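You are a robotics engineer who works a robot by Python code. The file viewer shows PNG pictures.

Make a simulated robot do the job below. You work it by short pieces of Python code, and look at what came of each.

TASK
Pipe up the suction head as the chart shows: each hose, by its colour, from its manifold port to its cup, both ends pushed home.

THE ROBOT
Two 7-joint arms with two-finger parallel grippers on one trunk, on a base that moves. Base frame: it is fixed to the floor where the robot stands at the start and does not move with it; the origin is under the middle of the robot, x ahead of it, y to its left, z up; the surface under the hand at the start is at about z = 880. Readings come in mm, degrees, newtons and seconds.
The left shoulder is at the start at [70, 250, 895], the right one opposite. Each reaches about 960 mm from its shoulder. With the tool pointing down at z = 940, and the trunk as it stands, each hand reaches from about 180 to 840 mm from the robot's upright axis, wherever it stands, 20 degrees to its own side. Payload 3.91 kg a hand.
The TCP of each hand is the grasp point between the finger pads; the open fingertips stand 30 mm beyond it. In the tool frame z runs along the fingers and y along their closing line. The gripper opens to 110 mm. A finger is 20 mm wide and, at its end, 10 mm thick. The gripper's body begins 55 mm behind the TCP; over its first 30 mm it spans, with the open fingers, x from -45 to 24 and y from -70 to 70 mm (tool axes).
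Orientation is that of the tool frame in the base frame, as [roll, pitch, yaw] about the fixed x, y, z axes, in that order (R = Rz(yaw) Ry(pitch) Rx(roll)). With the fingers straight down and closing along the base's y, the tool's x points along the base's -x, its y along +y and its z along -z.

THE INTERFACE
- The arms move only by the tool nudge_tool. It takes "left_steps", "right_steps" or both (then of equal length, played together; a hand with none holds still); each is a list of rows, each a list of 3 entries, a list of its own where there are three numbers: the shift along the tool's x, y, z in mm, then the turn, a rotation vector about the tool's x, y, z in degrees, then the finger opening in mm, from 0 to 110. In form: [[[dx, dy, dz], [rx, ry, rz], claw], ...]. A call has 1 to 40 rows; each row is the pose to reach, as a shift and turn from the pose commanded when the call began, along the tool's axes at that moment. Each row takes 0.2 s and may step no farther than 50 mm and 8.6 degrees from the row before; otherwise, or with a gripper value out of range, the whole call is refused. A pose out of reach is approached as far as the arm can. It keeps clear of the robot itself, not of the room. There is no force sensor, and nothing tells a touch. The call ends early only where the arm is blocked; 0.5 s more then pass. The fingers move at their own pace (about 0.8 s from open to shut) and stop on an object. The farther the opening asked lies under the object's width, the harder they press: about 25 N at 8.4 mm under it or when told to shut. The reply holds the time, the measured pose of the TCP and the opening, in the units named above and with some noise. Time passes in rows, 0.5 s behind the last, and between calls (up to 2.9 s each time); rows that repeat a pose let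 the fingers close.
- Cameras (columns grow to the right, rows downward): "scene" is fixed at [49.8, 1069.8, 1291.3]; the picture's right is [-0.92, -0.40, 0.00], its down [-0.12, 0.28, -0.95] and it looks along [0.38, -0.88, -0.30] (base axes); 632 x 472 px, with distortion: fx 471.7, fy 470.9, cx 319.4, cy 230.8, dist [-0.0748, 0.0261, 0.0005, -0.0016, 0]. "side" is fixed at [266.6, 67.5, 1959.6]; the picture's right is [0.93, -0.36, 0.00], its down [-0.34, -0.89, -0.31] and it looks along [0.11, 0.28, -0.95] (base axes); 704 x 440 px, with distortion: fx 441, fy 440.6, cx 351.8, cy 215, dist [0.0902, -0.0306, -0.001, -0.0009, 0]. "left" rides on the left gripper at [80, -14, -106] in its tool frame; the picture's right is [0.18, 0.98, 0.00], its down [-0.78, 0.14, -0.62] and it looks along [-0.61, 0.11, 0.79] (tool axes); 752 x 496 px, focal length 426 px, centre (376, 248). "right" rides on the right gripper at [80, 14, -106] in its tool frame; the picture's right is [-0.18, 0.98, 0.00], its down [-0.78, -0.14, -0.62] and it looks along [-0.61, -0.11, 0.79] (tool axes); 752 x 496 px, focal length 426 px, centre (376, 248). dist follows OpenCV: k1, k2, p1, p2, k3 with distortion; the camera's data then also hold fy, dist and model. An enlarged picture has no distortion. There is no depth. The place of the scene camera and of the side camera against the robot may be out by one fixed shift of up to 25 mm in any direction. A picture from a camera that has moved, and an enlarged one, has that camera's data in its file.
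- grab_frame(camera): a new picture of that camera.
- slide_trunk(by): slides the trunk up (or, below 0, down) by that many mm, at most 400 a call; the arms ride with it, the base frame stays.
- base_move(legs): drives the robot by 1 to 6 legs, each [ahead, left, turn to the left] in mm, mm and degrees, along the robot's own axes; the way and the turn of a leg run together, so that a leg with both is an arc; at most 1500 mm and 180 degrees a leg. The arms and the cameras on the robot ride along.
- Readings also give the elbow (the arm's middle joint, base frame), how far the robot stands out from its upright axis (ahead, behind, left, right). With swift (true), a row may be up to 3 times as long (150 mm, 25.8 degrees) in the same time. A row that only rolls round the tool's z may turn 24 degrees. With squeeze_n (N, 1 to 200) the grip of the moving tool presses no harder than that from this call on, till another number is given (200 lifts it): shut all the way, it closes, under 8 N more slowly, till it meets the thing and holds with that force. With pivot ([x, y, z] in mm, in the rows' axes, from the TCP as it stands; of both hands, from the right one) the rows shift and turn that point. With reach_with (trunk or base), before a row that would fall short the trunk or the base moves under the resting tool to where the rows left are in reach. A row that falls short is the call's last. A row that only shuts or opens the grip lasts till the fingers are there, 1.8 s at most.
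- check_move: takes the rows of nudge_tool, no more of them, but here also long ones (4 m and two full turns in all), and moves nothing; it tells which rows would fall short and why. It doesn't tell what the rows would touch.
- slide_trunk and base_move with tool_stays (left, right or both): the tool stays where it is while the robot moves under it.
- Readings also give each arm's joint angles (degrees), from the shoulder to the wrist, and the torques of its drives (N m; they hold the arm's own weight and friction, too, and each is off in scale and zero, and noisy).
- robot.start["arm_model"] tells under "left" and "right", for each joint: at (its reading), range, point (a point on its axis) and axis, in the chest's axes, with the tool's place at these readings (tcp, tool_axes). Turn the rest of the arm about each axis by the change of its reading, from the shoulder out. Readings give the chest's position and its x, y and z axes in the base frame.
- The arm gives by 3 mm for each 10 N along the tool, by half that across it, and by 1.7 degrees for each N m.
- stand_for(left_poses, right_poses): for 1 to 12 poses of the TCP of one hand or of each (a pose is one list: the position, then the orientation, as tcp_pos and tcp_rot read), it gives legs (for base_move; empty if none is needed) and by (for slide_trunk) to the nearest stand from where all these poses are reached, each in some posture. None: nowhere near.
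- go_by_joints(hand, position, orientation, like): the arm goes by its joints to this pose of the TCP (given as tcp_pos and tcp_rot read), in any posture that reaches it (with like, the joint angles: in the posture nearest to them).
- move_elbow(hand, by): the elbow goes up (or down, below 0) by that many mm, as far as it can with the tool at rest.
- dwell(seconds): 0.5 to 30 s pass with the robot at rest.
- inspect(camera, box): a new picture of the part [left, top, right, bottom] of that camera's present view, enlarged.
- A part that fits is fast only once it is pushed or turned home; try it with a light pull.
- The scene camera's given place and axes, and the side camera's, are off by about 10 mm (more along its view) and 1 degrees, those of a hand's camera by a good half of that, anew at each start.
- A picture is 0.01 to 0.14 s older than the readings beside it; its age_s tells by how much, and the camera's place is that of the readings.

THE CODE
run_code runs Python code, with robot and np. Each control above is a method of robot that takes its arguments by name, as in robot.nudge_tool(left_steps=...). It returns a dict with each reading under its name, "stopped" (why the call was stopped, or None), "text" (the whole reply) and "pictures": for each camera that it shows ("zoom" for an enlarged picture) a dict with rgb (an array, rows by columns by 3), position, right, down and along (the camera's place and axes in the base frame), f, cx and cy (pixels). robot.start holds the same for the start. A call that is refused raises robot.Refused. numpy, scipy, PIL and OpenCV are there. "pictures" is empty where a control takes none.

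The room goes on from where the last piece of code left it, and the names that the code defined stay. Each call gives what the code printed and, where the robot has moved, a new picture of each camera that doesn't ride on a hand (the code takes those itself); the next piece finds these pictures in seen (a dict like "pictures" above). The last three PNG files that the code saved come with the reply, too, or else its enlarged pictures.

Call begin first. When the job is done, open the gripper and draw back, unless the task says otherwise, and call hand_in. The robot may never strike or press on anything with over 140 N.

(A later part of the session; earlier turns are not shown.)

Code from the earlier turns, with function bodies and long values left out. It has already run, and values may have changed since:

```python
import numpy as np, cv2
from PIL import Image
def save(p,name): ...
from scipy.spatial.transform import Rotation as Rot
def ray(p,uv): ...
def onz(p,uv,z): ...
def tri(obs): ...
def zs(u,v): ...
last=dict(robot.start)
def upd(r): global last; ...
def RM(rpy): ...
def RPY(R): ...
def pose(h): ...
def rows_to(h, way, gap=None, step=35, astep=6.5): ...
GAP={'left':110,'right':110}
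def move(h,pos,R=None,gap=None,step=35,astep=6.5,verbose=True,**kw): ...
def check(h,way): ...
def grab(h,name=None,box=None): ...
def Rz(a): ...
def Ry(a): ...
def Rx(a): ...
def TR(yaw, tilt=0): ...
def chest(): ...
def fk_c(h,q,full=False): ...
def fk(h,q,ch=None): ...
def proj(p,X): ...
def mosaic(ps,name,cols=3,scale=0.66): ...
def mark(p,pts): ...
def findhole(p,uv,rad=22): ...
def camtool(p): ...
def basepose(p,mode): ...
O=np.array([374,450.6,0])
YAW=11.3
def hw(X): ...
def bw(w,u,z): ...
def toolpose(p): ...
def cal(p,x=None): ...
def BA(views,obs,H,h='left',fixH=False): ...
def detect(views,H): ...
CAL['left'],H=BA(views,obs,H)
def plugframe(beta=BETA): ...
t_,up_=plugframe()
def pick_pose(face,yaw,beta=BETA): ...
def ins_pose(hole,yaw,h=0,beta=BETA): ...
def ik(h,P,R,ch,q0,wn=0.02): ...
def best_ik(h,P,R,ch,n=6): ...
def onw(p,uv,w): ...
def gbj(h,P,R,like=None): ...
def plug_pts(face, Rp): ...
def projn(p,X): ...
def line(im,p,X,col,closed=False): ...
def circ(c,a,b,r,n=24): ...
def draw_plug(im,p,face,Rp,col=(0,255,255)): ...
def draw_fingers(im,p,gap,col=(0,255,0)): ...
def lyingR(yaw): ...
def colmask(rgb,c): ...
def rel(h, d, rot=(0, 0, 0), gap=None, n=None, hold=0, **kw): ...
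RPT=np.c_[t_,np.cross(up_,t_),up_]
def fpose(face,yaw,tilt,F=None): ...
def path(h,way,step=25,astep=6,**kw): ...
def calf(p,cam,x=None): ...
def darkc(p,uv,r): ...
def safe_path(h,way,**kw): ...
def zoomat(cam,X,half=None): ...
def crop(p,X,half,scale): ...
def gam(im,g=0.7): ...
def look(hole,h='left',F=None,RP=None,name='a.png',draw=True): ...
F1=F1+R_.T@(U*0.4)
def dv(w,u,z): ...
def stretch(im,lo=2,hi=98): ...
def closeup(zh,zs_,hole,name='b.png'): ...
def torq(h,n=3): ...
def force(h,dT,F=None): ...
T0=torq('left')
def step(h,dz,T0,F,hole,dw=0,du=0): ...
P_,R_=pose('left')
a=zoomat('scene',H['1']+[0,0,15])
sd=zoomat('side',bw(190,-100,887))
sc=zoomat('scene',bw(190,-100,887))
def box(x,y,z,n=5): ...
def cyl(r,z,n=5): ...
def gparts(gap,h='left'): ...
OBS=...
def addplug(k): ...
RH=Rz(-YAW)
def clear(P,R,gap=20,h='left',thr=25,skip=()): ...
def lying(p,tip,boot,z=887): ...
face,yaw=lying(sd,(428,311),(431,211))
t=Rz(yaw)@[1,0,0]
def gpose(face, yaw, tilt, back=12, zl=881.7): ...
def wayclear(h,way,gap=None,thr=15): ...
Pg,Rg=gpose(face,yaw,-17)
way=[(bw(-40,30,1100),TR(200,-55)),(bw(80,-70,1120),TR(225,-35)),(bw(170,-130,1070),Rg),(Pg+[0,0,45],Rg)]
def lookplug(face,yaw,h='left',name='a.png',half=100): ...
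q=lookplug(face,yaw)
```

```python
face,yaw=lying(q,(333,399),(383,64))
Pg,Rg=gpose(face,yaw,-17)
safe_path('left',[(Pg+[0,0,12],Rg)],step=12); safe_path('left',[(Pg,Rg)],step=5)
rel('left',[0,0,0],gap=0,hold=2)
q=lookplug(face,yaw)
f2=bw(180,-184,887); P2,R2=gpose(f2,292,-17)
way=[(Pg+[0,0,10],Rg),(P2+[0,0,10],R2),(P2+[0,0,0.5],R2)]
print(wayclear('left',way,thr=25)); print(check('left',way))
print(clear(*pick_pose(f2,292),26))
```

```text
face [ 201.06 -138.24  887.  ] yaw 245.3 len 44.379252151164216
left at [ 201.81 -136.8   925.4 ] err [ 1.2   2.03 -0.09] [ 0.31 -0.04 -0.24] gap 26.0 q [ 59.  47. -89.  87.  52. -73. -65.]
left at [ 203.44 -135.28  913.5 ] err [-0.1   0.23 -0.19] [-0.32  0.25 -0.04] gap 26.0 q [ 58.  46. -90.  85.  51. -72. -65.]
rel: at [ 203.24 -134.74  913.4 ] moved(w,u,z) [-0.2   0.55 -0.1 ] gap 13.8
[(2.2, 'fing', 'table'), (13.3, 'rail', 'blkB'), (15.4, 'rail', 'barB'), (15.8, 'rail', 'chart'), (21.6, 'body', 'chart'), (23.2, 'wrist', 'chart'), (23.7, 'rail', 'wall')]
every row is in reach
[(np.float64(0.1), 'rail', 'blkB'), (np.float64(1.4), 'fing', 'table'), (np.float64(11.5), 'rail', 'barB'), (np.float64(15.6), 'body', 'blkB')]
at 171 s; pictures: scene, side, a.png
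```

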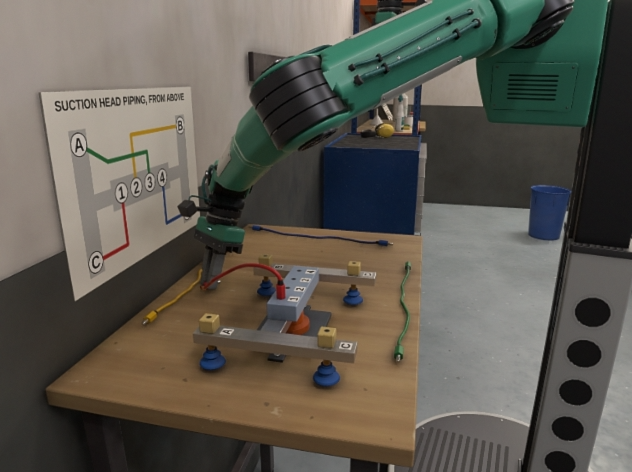

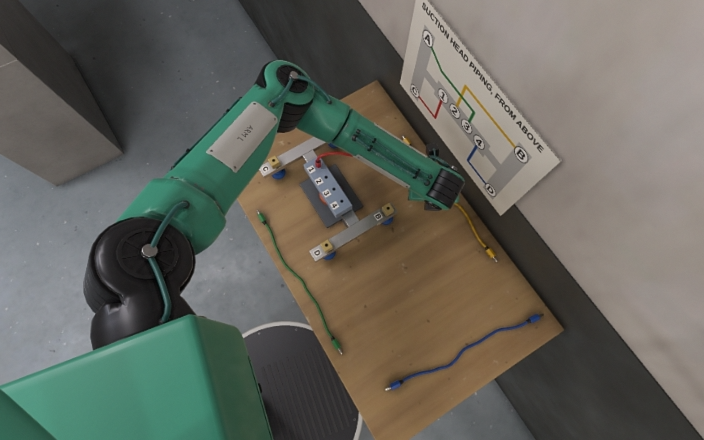

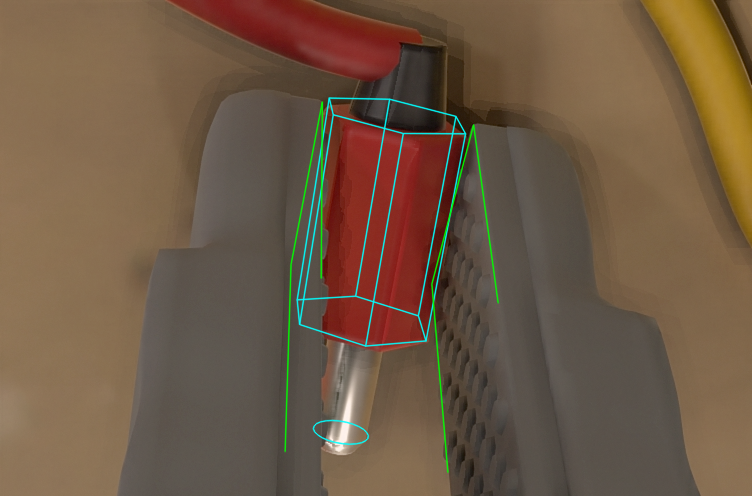

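```python
for w_,u_,y_ in [(188,-190,292),(190,-192,300),(186,-195,305),(192,-185,286),(180,-205,300),(175,-215,300)]:
    f2=bw(w_,u_,887); bt=f2-Rz(y_)@[30,0,0]
    print(w_,u_,y_,'radius',round(np.linalg.norm((bt-H['1'])[:2])),[(float(c[0]),)+c[1:] for c in clear(*gpose(f2,y_,-17),26,thr=18,skip=['table'])],[(float(c[0]),)+c[1:] for c in clear(*pick_pose(f2,y_),26,thr=18,skip=['table'])])
```

```text
188 -190 292 radius 281 [(11.9, 'rail', 'chart'), (13.6, 'body', 'chart'), (15.2, 'wrist', 'chart')] [(8.1, 'rail', 'blkB'), (11.8, 'rail', 'barB')]
190 -192 300 radius 282 [(4.2, 'body', 'chart'), (4.8, 'rail', 'chart'), (7.6, 'wrist', 'chart'), (11.2, 'rail', 'wall'), (12.2, 'body', 'wall'), (15.6, 'wrist', 'wall')] [(5.7, 'rail', 'blkB'), (14.7, 'rail', 'barB'), (15.7, 'body', 'blkB')]
186 -195 305 radius 281 [(4.3, 'body', 'chart'), (5.5, 'rail', 'chart'), (7.8, 'wrist', 'chart'), (12.2, 'rail', 'wall'), (12.3, 'body', 'wall'), (15.8, 'wrist', 'wall')] [(12.6, 'rail', 'blkB'), (16.1, 'body', 'blkB')]
192 -185 286 radius 282 [(13.5, 'rail', 'chart'), (16.2, 'wrist', 'chart'), (16.3, 'body', 'chart')] [(17.0, 'rail', 'barB')]
180 -205 300 radius 286 [(13.7, 'rail', 'chart'), (14.2, 'body', 'chart'), (17.6, 'wrist', 'chart')] [(14.2, 'rail', 'blkB'), (16.7, 'body', 'blkB')]
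175 -215 300 radius 292 [] [(9.2, 'cam', 'blkB')]
at 171 s; pictures: none, as the robot has not moved
```

```python
f2=bw(184,-199,887); y2=294; P2,R2=gpose(f2,y2,-17)
way=[(Pg+[0,0,10],Rg),(P2+[0,0,10],R2),(P2+[0,0,0.5],R2)]
print(wayclear('left',way,thr=20)); safe_path('left',way,step=10,astep=4)
rel('left',[0,0,0],gap=28,hold=2); rel('left',[0,0,45]); upd(robot.dwell(seconds=1))
q=lookplug(f2,y2)
```

```text
[(2.2, 'fing', 'table'), (13.3, 'rail', 'blkB'), (13.7, 'rail', 'chart'), (15.4, 'rail', 'barB'), (15.6, 'body', 'chart'), (17.7, 'wrist', 'chart')]
left at [ 185.05 -194.12  913.4 ] err [-1.68 -1.37  0.41] [ 0.17 -0.13  0.14] gap 13.8 q [ 55.  36. -81.  78.  58. -88. -22.]
rel: at [ 185.58 -194.02  913.3 ] moved(w,u,z) [ 0.53  0.1  -0.1 ] gap 27.5
rel: at [ 182.6  -194.14  958.4 ] moved(w,u,z) [-2.98 -0.12 45.1 ] gap 27.5
at 178 s; pictures: scene, side, a.png
```

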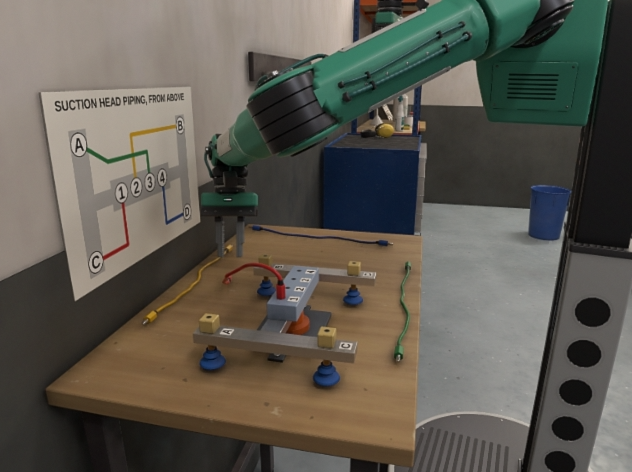

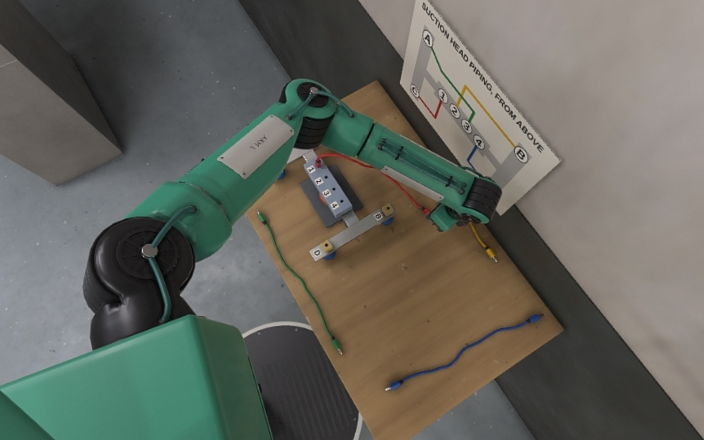

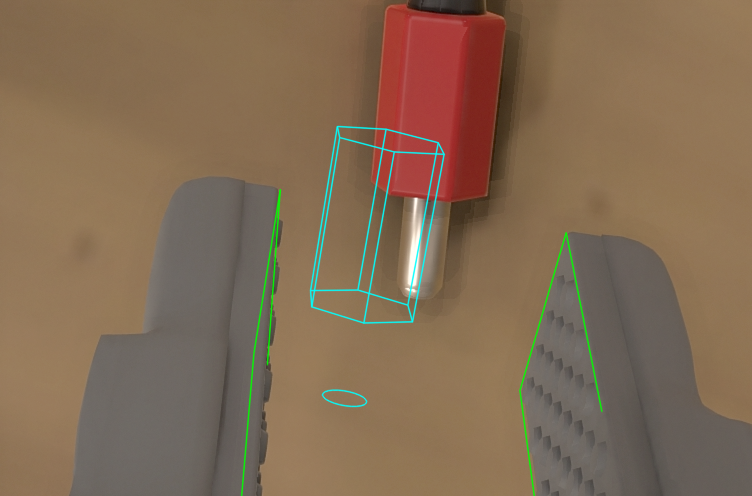

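```python
sc=zoomat('scene',bw(186,-175,890)); save(sc,'b.png')
q=zoomat('left',bw(186,-175,890),100); save(q,'a.png')
```

```text
at 178 s; pictures: b.png, a.png
```

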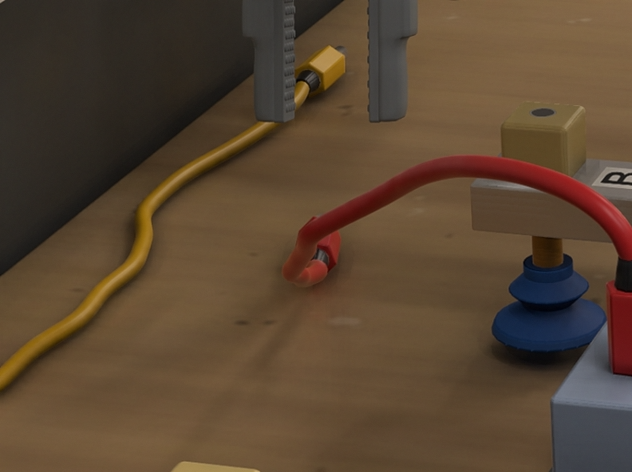

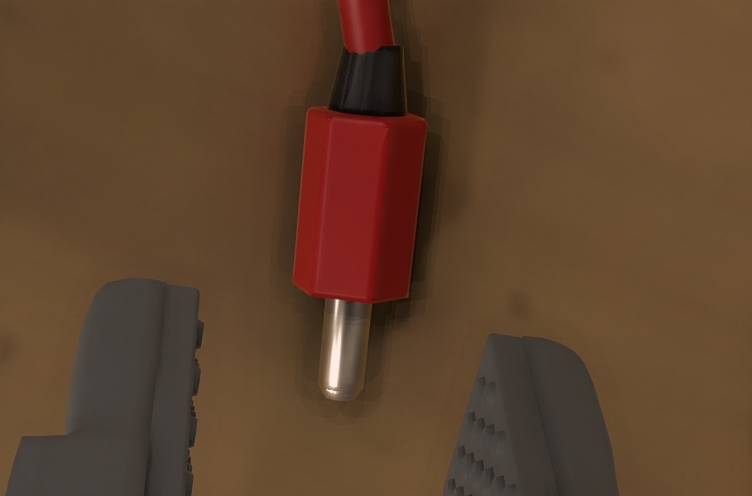

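```python
face,yaw=lying(q,(339,400),(374,47))
FACE=t_*25.0-up_*25.8
Pg,Rg=pick_pose(face,yaw); print(clear(Pg,Rg,26))
way=[(bw(185,-170,1000),TR(yaw,0)),(Pg+[0,0,45],Rg)]
print(wayclear('left',way,thr=20)); 
```

```text
face [ 186.38 -181.82  887.  ] yaw 298.9 len 44.39969745083479
[(np.float64(-0.2), 'rail', 'blkB'), (np.float64(1.4), 'fing', 'table'), (np.float64(11.5), 'rail', 'barB'), (np.float64(15.5), 'body', 'blkB')]
[(13.7, 'rail', 'chart'), (15.9, 'body', 'chart'), (19.1, 'wrist', 'chart')]
at 178 s; pictures: none, as the robot has not moved
```

```python
p=cal(grab('left')); P,R=p['tool']
for uv in [(130,312),(683,372),(76,405),(738,462),(80,422)]:
    o,d=ray(p,uv); o=R.T@(o-P); d=R.T@d; print(uv,o+d*(24-o[0])/d[0], o+d*(-55-o[2])/d[2])
for dy in [0,-4,-8,-12]:
    c=face-Rz(yaw)@[14,0,0]; f3=c+Rz(yaw+dy)@[14,0,0]
    print(dy,[(float(c[0]),)+c[1:] for c in clear(*pick_pose(f3,yaw+dy),26,skip=['table'])])
```

```text
(130, 312) [ 24.   -55.16 -57.2 ] [ 21.34 -56.59 -55.  ]
(683, 372) [ 24.    55.62 -56.7 ] [ 21.97  58.03 -55.  ]
(76, 405) [ 24.   -54.79 -75.73] [-14.41 -75.24 -55.  ]
(738, 462) [ 24.    54.76 -75.34] [-13.26  98.36 -55.  ]
(80, 422) [ 24.   -52.94 -78.23] [-22.36 -76.3  -55.  ]
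0 [(-0.2, 'rail', 'blkB'), (11.5, 'rail', 'barB'), (15.5, 'body', 'blkB')]
-4 [(2.5, 'rail', 'blkB'), (11.5, 'rail', 'barB'), (15.8, 'body', 'blkB')]
-8 [(5.5, 'rail', 'blkB'), (11.5, 'rail', 'barB'), (17.8, 'body', 'blkB')]
-12 [(9.0, 'rail', 'blkB'), (11.9, 'rail', 'barB'), (21.8, 'body', 'blkB')]
at 178 s; pictures: none, as the robot has not moved
```

```python
_g0=gparts
def gparts(gap,h='left'):
    d=_g0(gap,h); y=max(59,gap/2+15); d['rail']=box((-45,24),(-y,y),(-85,-55)); d['body']=box((-45,28),(-62,62),(-115,-85)); return d
yaw_g=yaw-3
c=face-Rz(yaw)@[14,0,0]; f3=c+Rz(yaw_g)@[14,0,0]
Pg,Rg=pick_pose(f3,yaw_g); print(clear(Pg,Rg,26))
way=[(bw(182,-175,990),TR(yaw_g,0)),(Pg+[0,0,45],Rg),(Pg+[0,0,14],Rg)]
safe_path('left',way,step=15); upd(robot.dwell(seconds=0.5))
q=lookplug(face,yaw); sc=zoomat('scene',bw(150,-140,930)); save(sc,'b.png')
```

```text
[(np.float64(1.4), 'fing', 'table'), (np.float64(12.1), 'rail', 'blkB'), (np.float64(13.4), 'rail', 'barB'), (np.float64(16.7), 'body', 'blkB')]
left at [ 182.53 -156.19  928.4 ] err [-2.79 -2.23 -1.6 ] [-0.16  0.33  0.07] gap 27.5 q [ 40.  55. -66.  87.  80. -51. -42.]
at 181 s; pictures: scene, side, a.png, b.png
```

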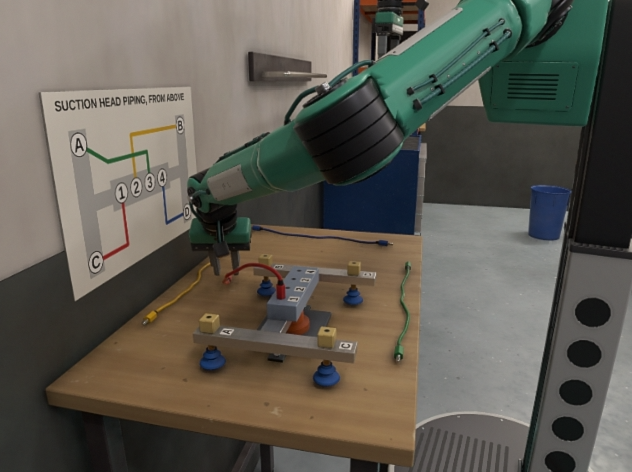

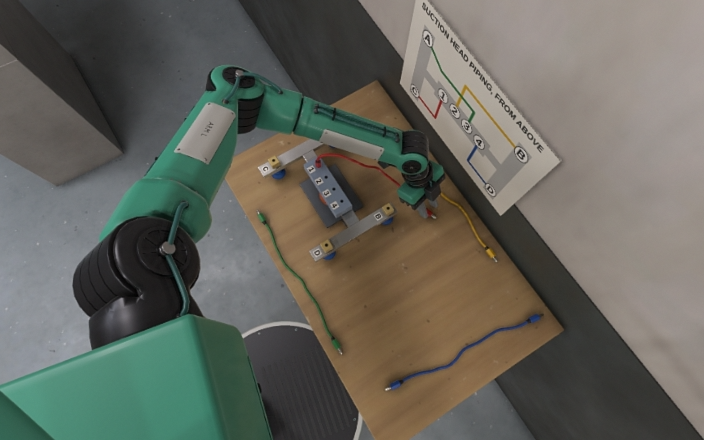

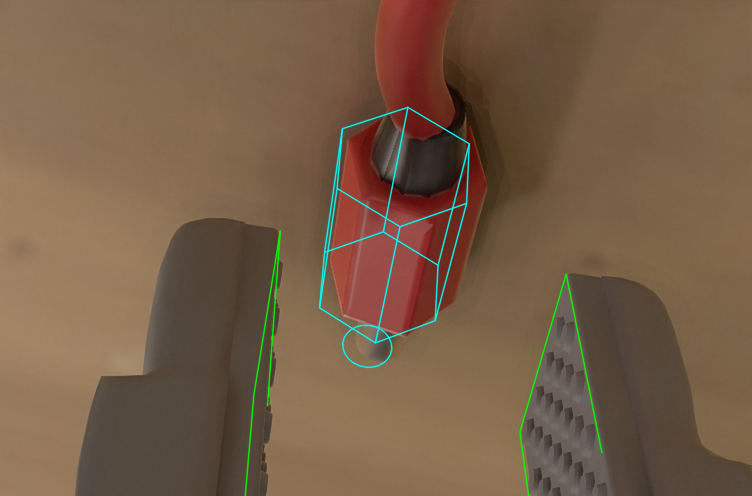

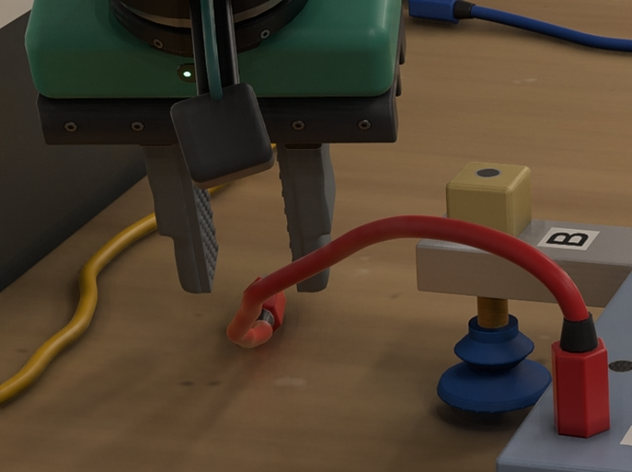

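```python
sh=Rz(yaw)@[-0.5,0.9,0]; Pg=Pg+sh; face=face+sh
safe_path('left',[(Pg+[0,0,5],Rg)],step=5); safe_path('left',[(Pg,Rg)],step=3)
print(pose('left')[0]-Pg)
rel('left',[0,0,0],gap=0,hold=2)
def lookheld(F=None,h='left',name='a.png',RP=None):
    F=FACE if F is None else F; RP=RPT if RP is None else RP
    P,R=pose(h); q=zoomat(h,P+R@(F-t_*4)); P,R=q['tool']; im=gam(q['rgb']); draw_plug(im,q,P+R@F,R@RP); Image.fromarray(im).save(name); return q
rel('left',dv(-5,12,35))
q=lookheld()
```

```text
left at [ 180.04 -158.96  917.8 ] err [-0.34  1.85  0.  ] [ 0.12 -0.24  0.06] gap 27.5 q [ 40.  54. -67.  86.  81. -50. -42.]
left at [ 178.89 -156.59  913.5 ] err [ 1.26 -0.25 -0.7 ] [ 0.12 -0.24  0.06] gap 27.5 q [ 40.  54. -67.  86.  81. -50. -43.]
[-1.26  0.25  0.7 ]
rel: at [ 178.77 -156.67  913.3 ] moved(w,u,z) [-0.12 -0.08 -0.2 ] gap 13.8
rel: at [ 172.51 -143.59  947.9 ] moved(w,u,z) [-6.26 13.08 34.6 ] gap 13.8
at 185 s; pictures: scene, side, a.png
```

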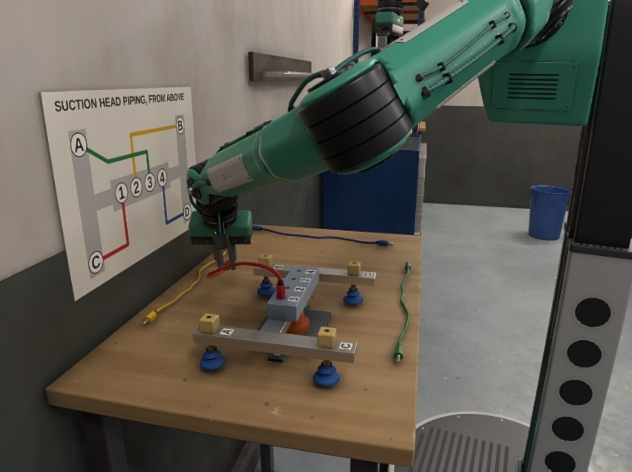

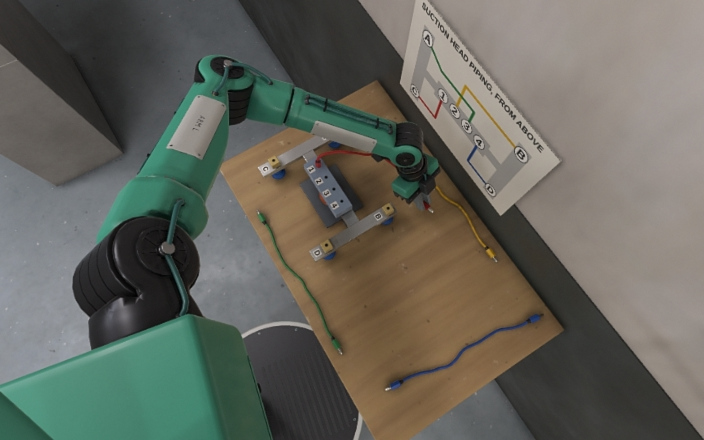

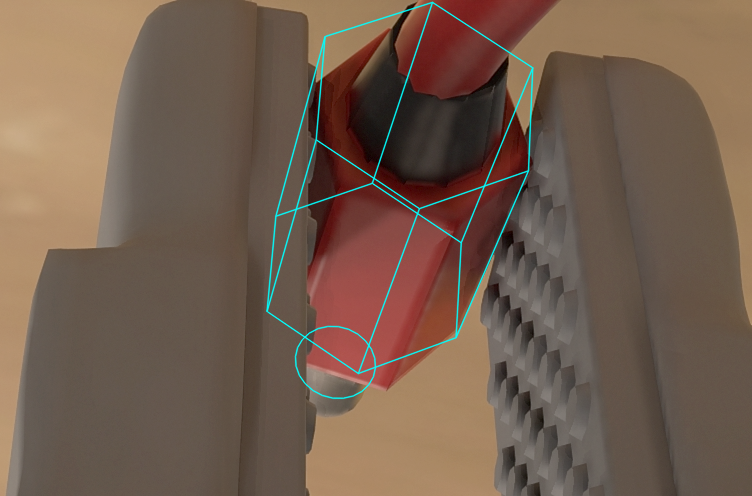

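```python
way=[fpose(bw(160,-130,1010),280,10),fpose(bw(100,-90,1070),255,-20),fpose(bw(10,-70,1080),230,-40),fpose(bw(-80,10,1070),205,-55),fpose(bw(-90,110,1040),191.3,-65)]
print(wayclear('left',way,thr=25))
safe_path('left',way,step=15,astep=5); upd(robot.dwell(seconds=1))
sc=grab('scene','a.png',[170,170,430,380]); p=grab('left','b.png')
```

```text
[]
NOT MOVED: left hand would fall short: row 4, 5 (row 4: joint 4 at its end (1 is at the shoulder); short by 123.0 mm and 28.0 degrees; another posture of the arm reaches the last pose; with reach_with the robot looks for a place from which the rows are in reach)
at 186 s; pictures: scene, side, a.png, b.png
```

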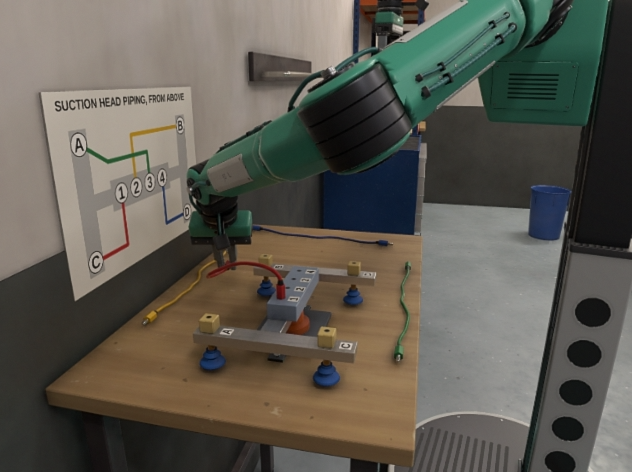

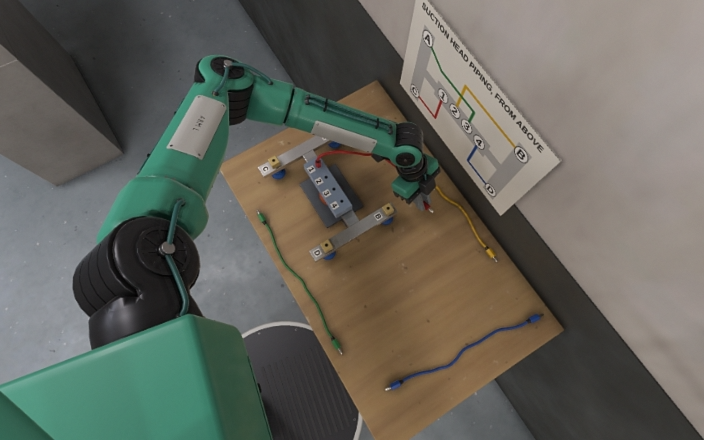

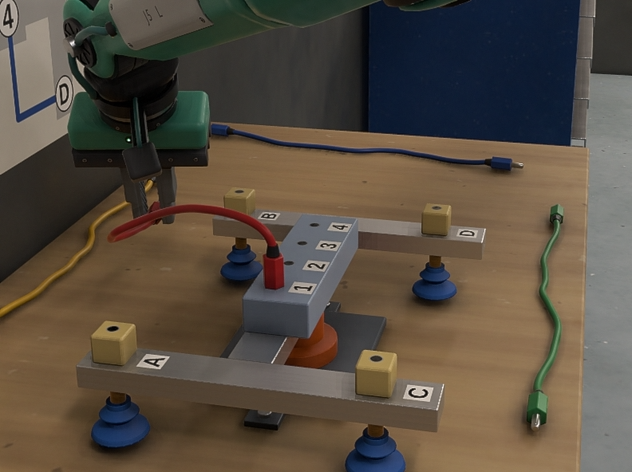

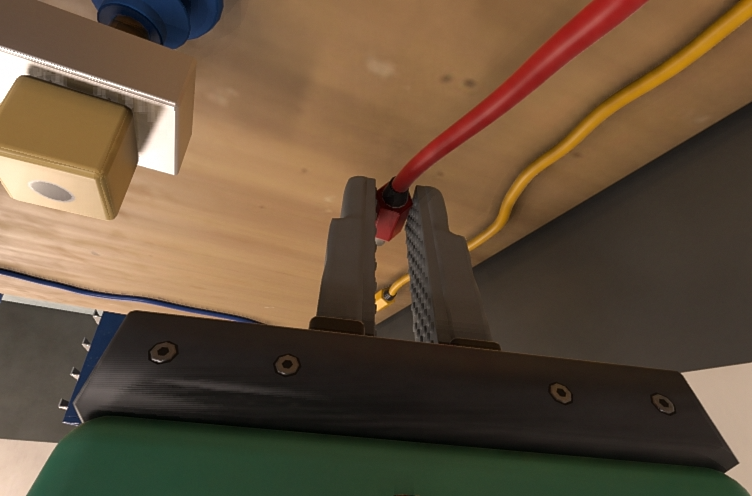

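```python
rel('left',dv(-10,10,60))
r=upd(robot.slide_trunk(by=90,tool_stays='both')); print(hw(pose('left')[0]),last['left_joint angles'],last['chest position'],last['trunk travel left (down, up)'])
way=[fpose(bw(130,-140,1020),280,10),fpose(bw(20,-170,1030),260,-5),fpose(bw(-130,-120,1030),235,-20),fpose(bw(-210,20,1030),200,-35),fpose(bw(-170,200,1030),180,-50),fpose(bw(-60,270,1040),175,-60),fpose(bw(-60,190,1040),185,-65),fpose(bw(-85,130,1015),191.3,-65)]
print(wayclear('left',way,thr=25)); print(check('left',way))
```

```text
rel: at [ 164.13 -132.94 1006.8 ] moved(w,u,z) [-8.45 10.77 59.3 ] gap 13.5
[ 164.94 -133.51 1006.5 ] [38.9, 57.9, -67.1, 88.5, 82.3, -48.2, -43.7] [4.2, 1.2, 1499.9] [-934.0, 6.0]
[]
every row is in reach
at 189 s; pictures: scene, side
```

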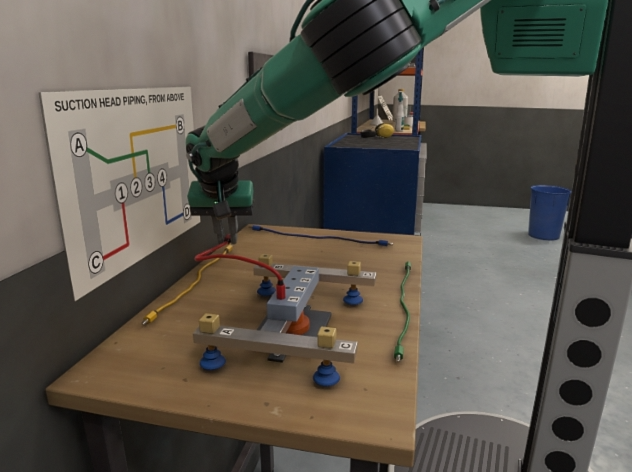

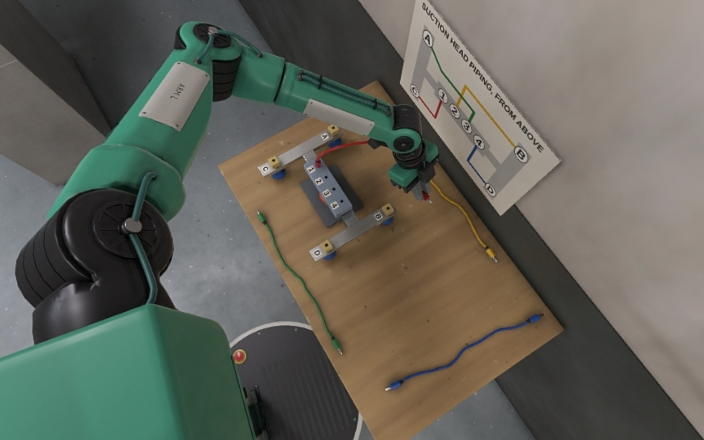

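```python
safe_path('left',way[:4],step=18,astep=5); upd(robot.dwell(seconds=0.5))
sc=grab('scene','a.png',[170,170,430,380]); p=grab('left','b.png')
```

```text
left at [-220.59   16.75 1064.1 ] err [0.5  1.9  0.45] [ 0.33 -0.2  -0.13] gap 13.5 q [  19.   90. -113.  139.  -40.  -68.  -48.]
at 197 s; pictures: scene, side, a.png, b.png
```

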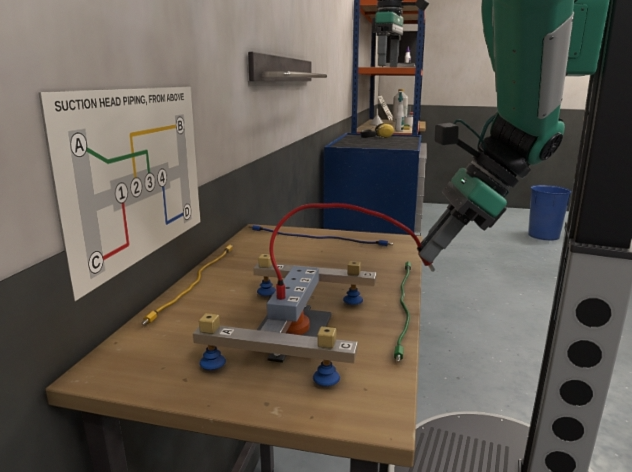

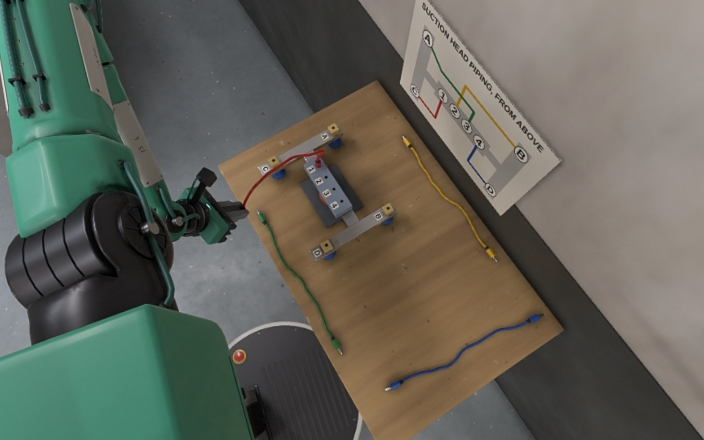

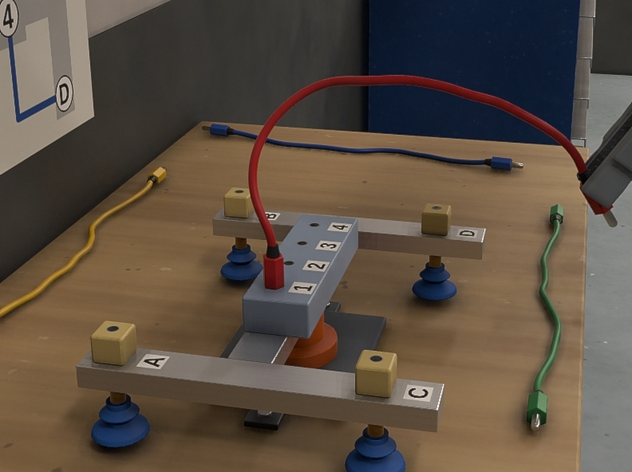

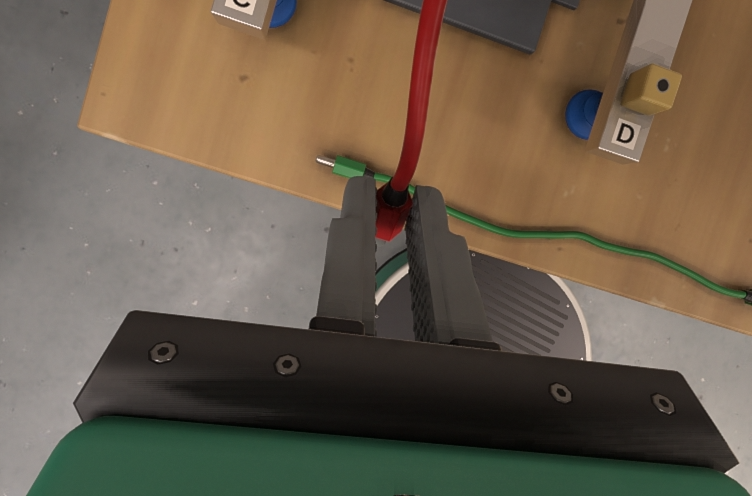

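```python
way2=[fpose(bw(-170,180,1030),185,-50),fpose(bw(-80,230,1030),185,-62),fpose(bw(-85,130,1015),191.3,-65)]
safe_path('left',way2,step=15,astep=5)
F1=FACE.copy()
P,R=fpose(H['C']+[0,0,26],191.3,-65,F1); safe_path('left',[(P,R)],step=8); upd(robot.dwell(seconds=0.5))
zh,zs_=look(H['C'],F=F1); closeup(zh,zs_,H['C']+[0,0,5]);
```

```text
left at [-108.95  128.95 1041.2 ] err [-2.03  0.67 -1.2 ] [-0.31  0.04 -0.13] gap 13.5 q [  20.   89. -110.  112.  -69.  -72.  -24.]
left at [-112.87  125.65 1013.1 ] err [ 2.48  0.61 -0.23] [0.29 0.26 0.13] gap 13.5 q [  19.   84. -111.  108.  -69.  -74.  -23.]
model tip - hole (w,u,z): [-2.37  1.09 11.38] axis [ 0.   -0.01 -1.  ]
at 205 s; pictures: scene, side, a.png, b.png
```

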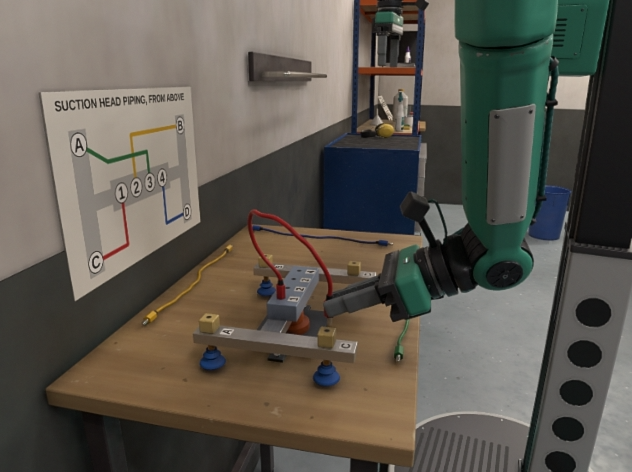

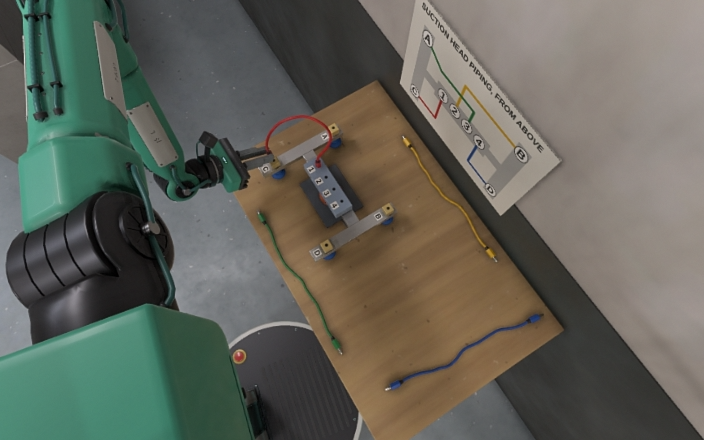

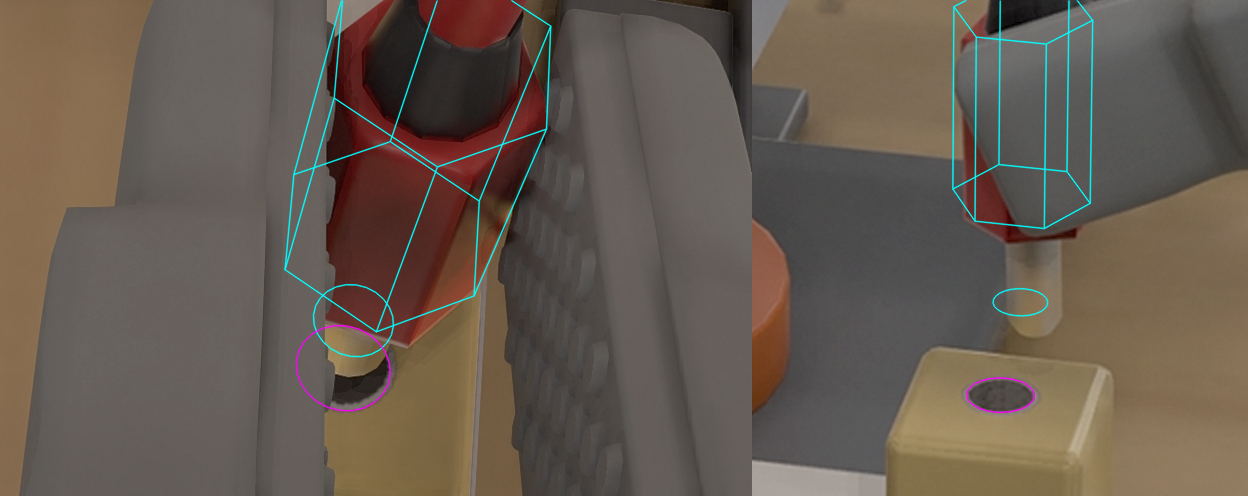

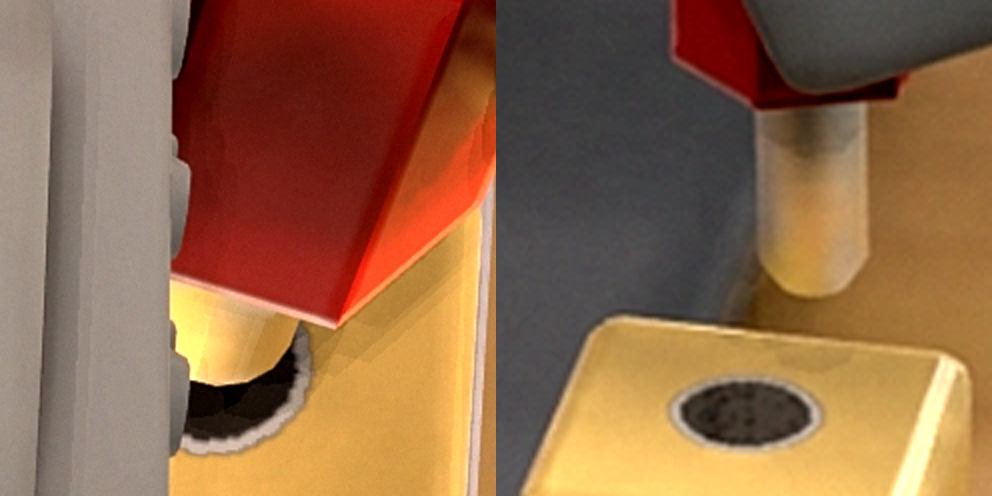

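```python
F1=FACE+t_*2.0+up_*1.5
rel('left',dv(3.9,-1.2,-5.5),n=4,hold=2)
zh,zs_=look(H['C'],F=F1); closeup(zh,zs_,H['C']);
```

```text
rel: at [-108.77  124.73 1008.4 ] moved(w,u,z) [ 3.92 -1.29 -4.5 ] gap 13.5
model tip - hole (w,u,z): [-0.41 -0.11  4.56] axis [ 0.   -0.01 -1.  ]
at 206 s; pictures: scene, side, a.png, b.png
```

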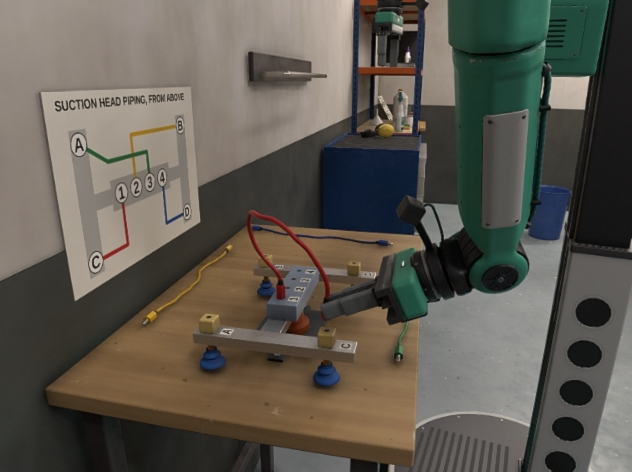

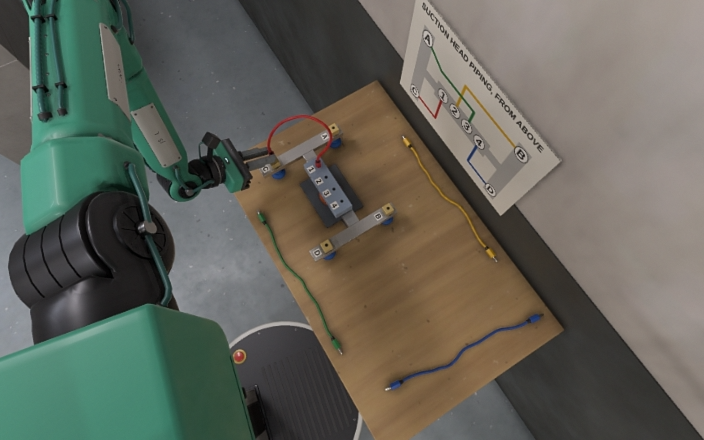

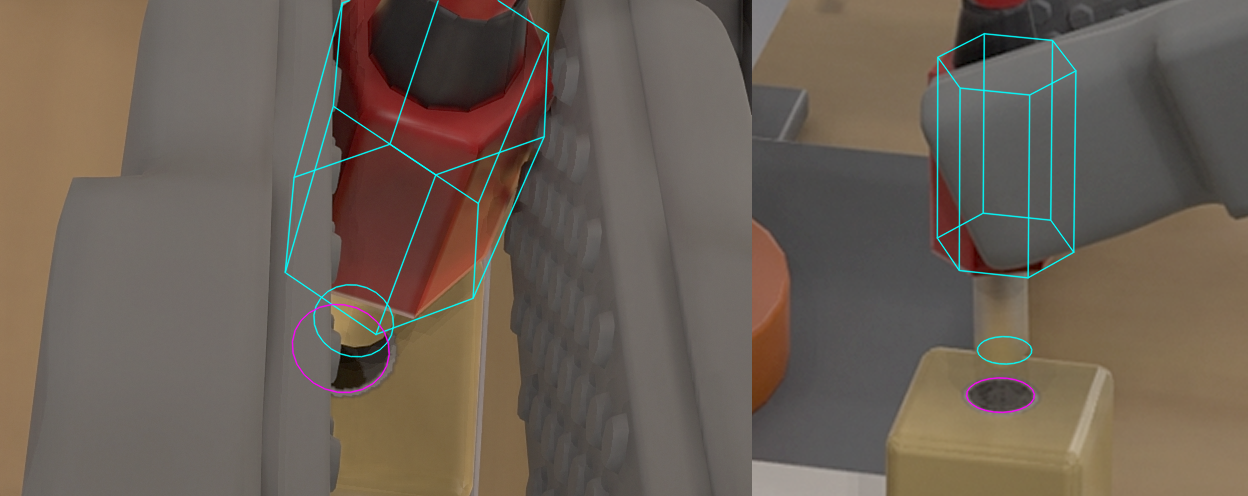

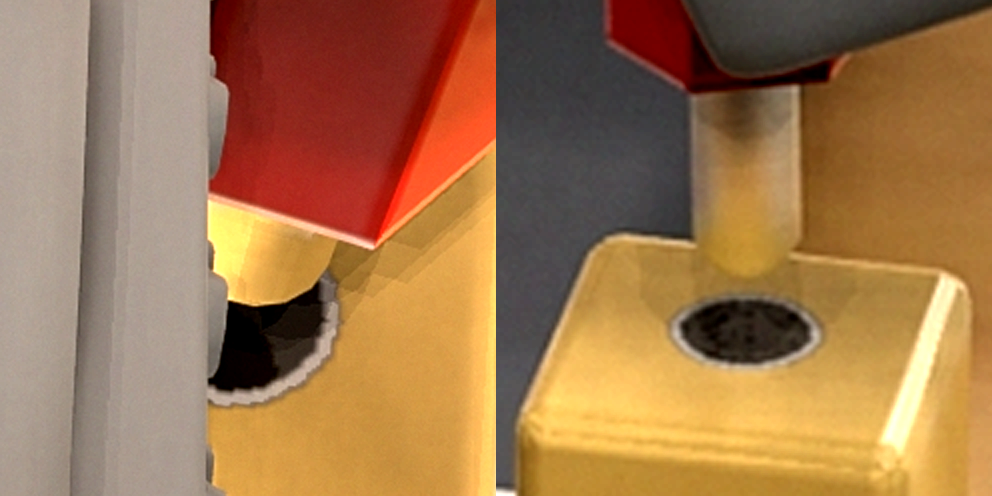

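```python
rel('left',dv(0,0,-3),n=3,hold=1); T0=torq('left',2)
step('left',-3,T0,F1,H['C']); step('left',-3,T0,F1,H['C'])
zh,zs_=look(H['C'],F=F1); closeup(zh,zs_,H['C']);
```

```text
rel: at [-109.34  125.97 1004.8 ] moved(w,u,z) [-0.57  1.24 -3.6 ] gap 13.5
dz -3: F [ 0.37  0.3  -0.29] face-hole [ 0.66  0.12 13.07] axis [ 0.   -0.01 -1.  ] gap 13.5
dz -3: F [ 0.22  0.11 -3.16] face-hole [-0.65 -1.84  9.56] axis [ 0.01 -0.01 -1.  ] gap 13.5
model tip - hole (w,u,z): [-0.32 -0.82 -4.75] axis [ 0.01 -0.   -1.  ]
at 212 s; pictures: scene, side, a.png, b.png
```

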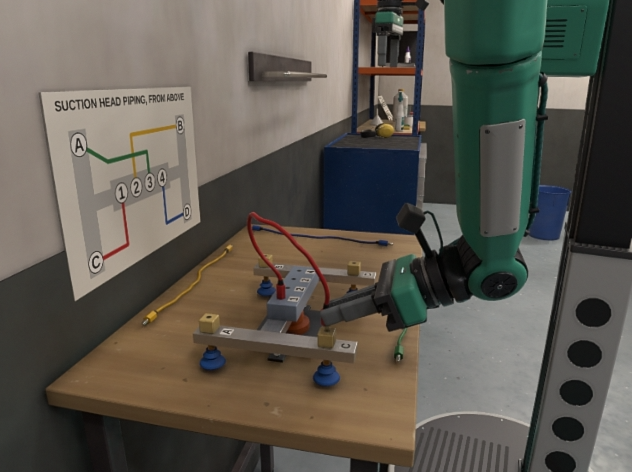

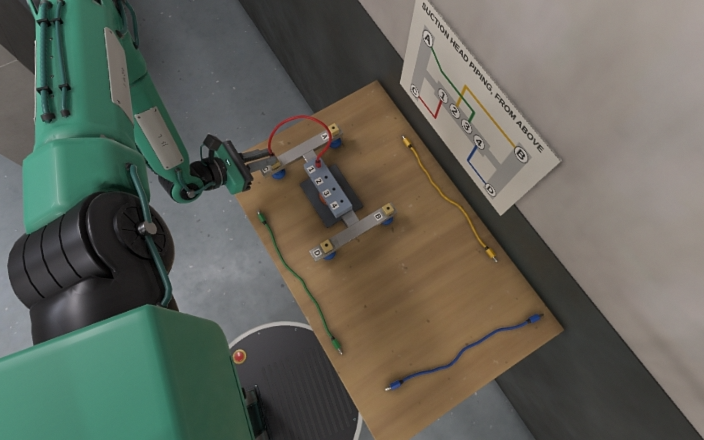

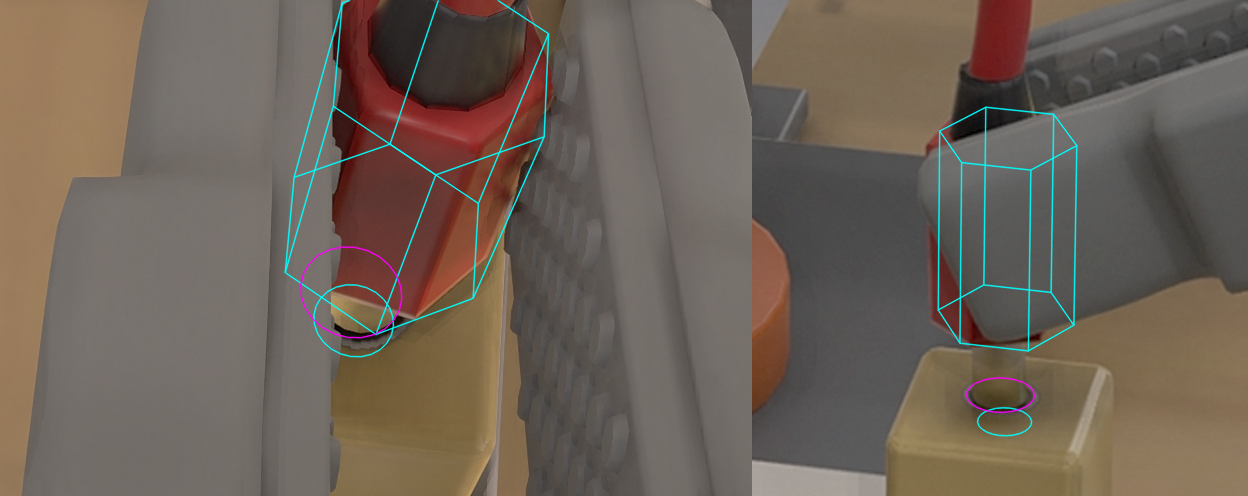

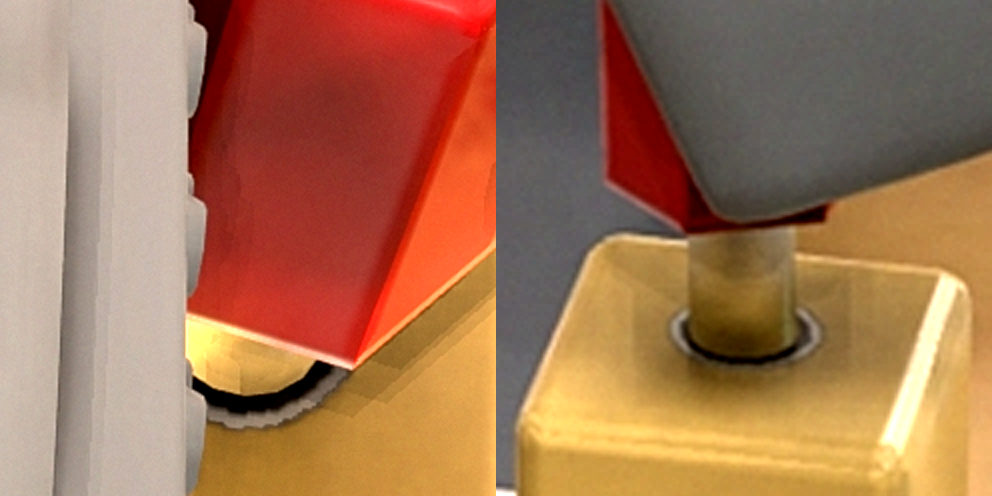

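```python
def pushhome(h,T0,F,hole,fmax=19):
    tot=0
    for i in range(12):
        f,d=step(h,-2.5,T0,F,hole); tot+=2.5
        if f[2]<-fmax or (d[2]<-2.5): break
    return f,d
f,d=pushhome('left',T0,F1,H['C'])
zh,zs_=look(H['C'],F=F1); closeup(zh,zs_,H['C']);
```

```text
dz -2.5: F [ 0.13  0.81 -3.07] face-hole [ 0.74 -0.53  7.56] axis [ 0.01 -0.01 -1.  ] gap 13.5
dz -2.5: F [-0.01  0.97 -6.13] face-hole [ 1.46 -0.96  7.44] axis [ 0.01 -0.01 -1.  ] gap 13.5
dz -2.5: F [ 0.19  0.85 -9.95] face-hole [ 0.32 -0.57  5.27] axis [ 0.01 -0.   -1.  ] gap 13.5
dz -2.5: F [ 0.26  0.21 -9.89] face-hole [ 1.38 -0.53  2.17] axis [ 0.01 -0.   -1.  ] gap 13.5
dz -2.5: F [  0.21   0.   -10.42] face-hole [-0.42 -1.4  -0.03] axis [ 0.01 -0.   -1.  ] gap 13.5
dz -2.5: F [  1.34  -1.37 -17.47] face-hole [-0.4  -1.4  -0.17] axis [ 0.02 -0.   -1.  ] gap 13.5
dz -2.5: F [  1.3   -1.88 -22.54] face-hole [ 0.07 -0.74  1.86] axis [ 0.03  0.   -1.  ] gap 13.5
model tip - hole (w,u,z): [  0.37  -0.02 -12.94] axis [ 0.03  0.   -1.  ]
at 225 s; pictures: scene, side, a.png, b.png
```

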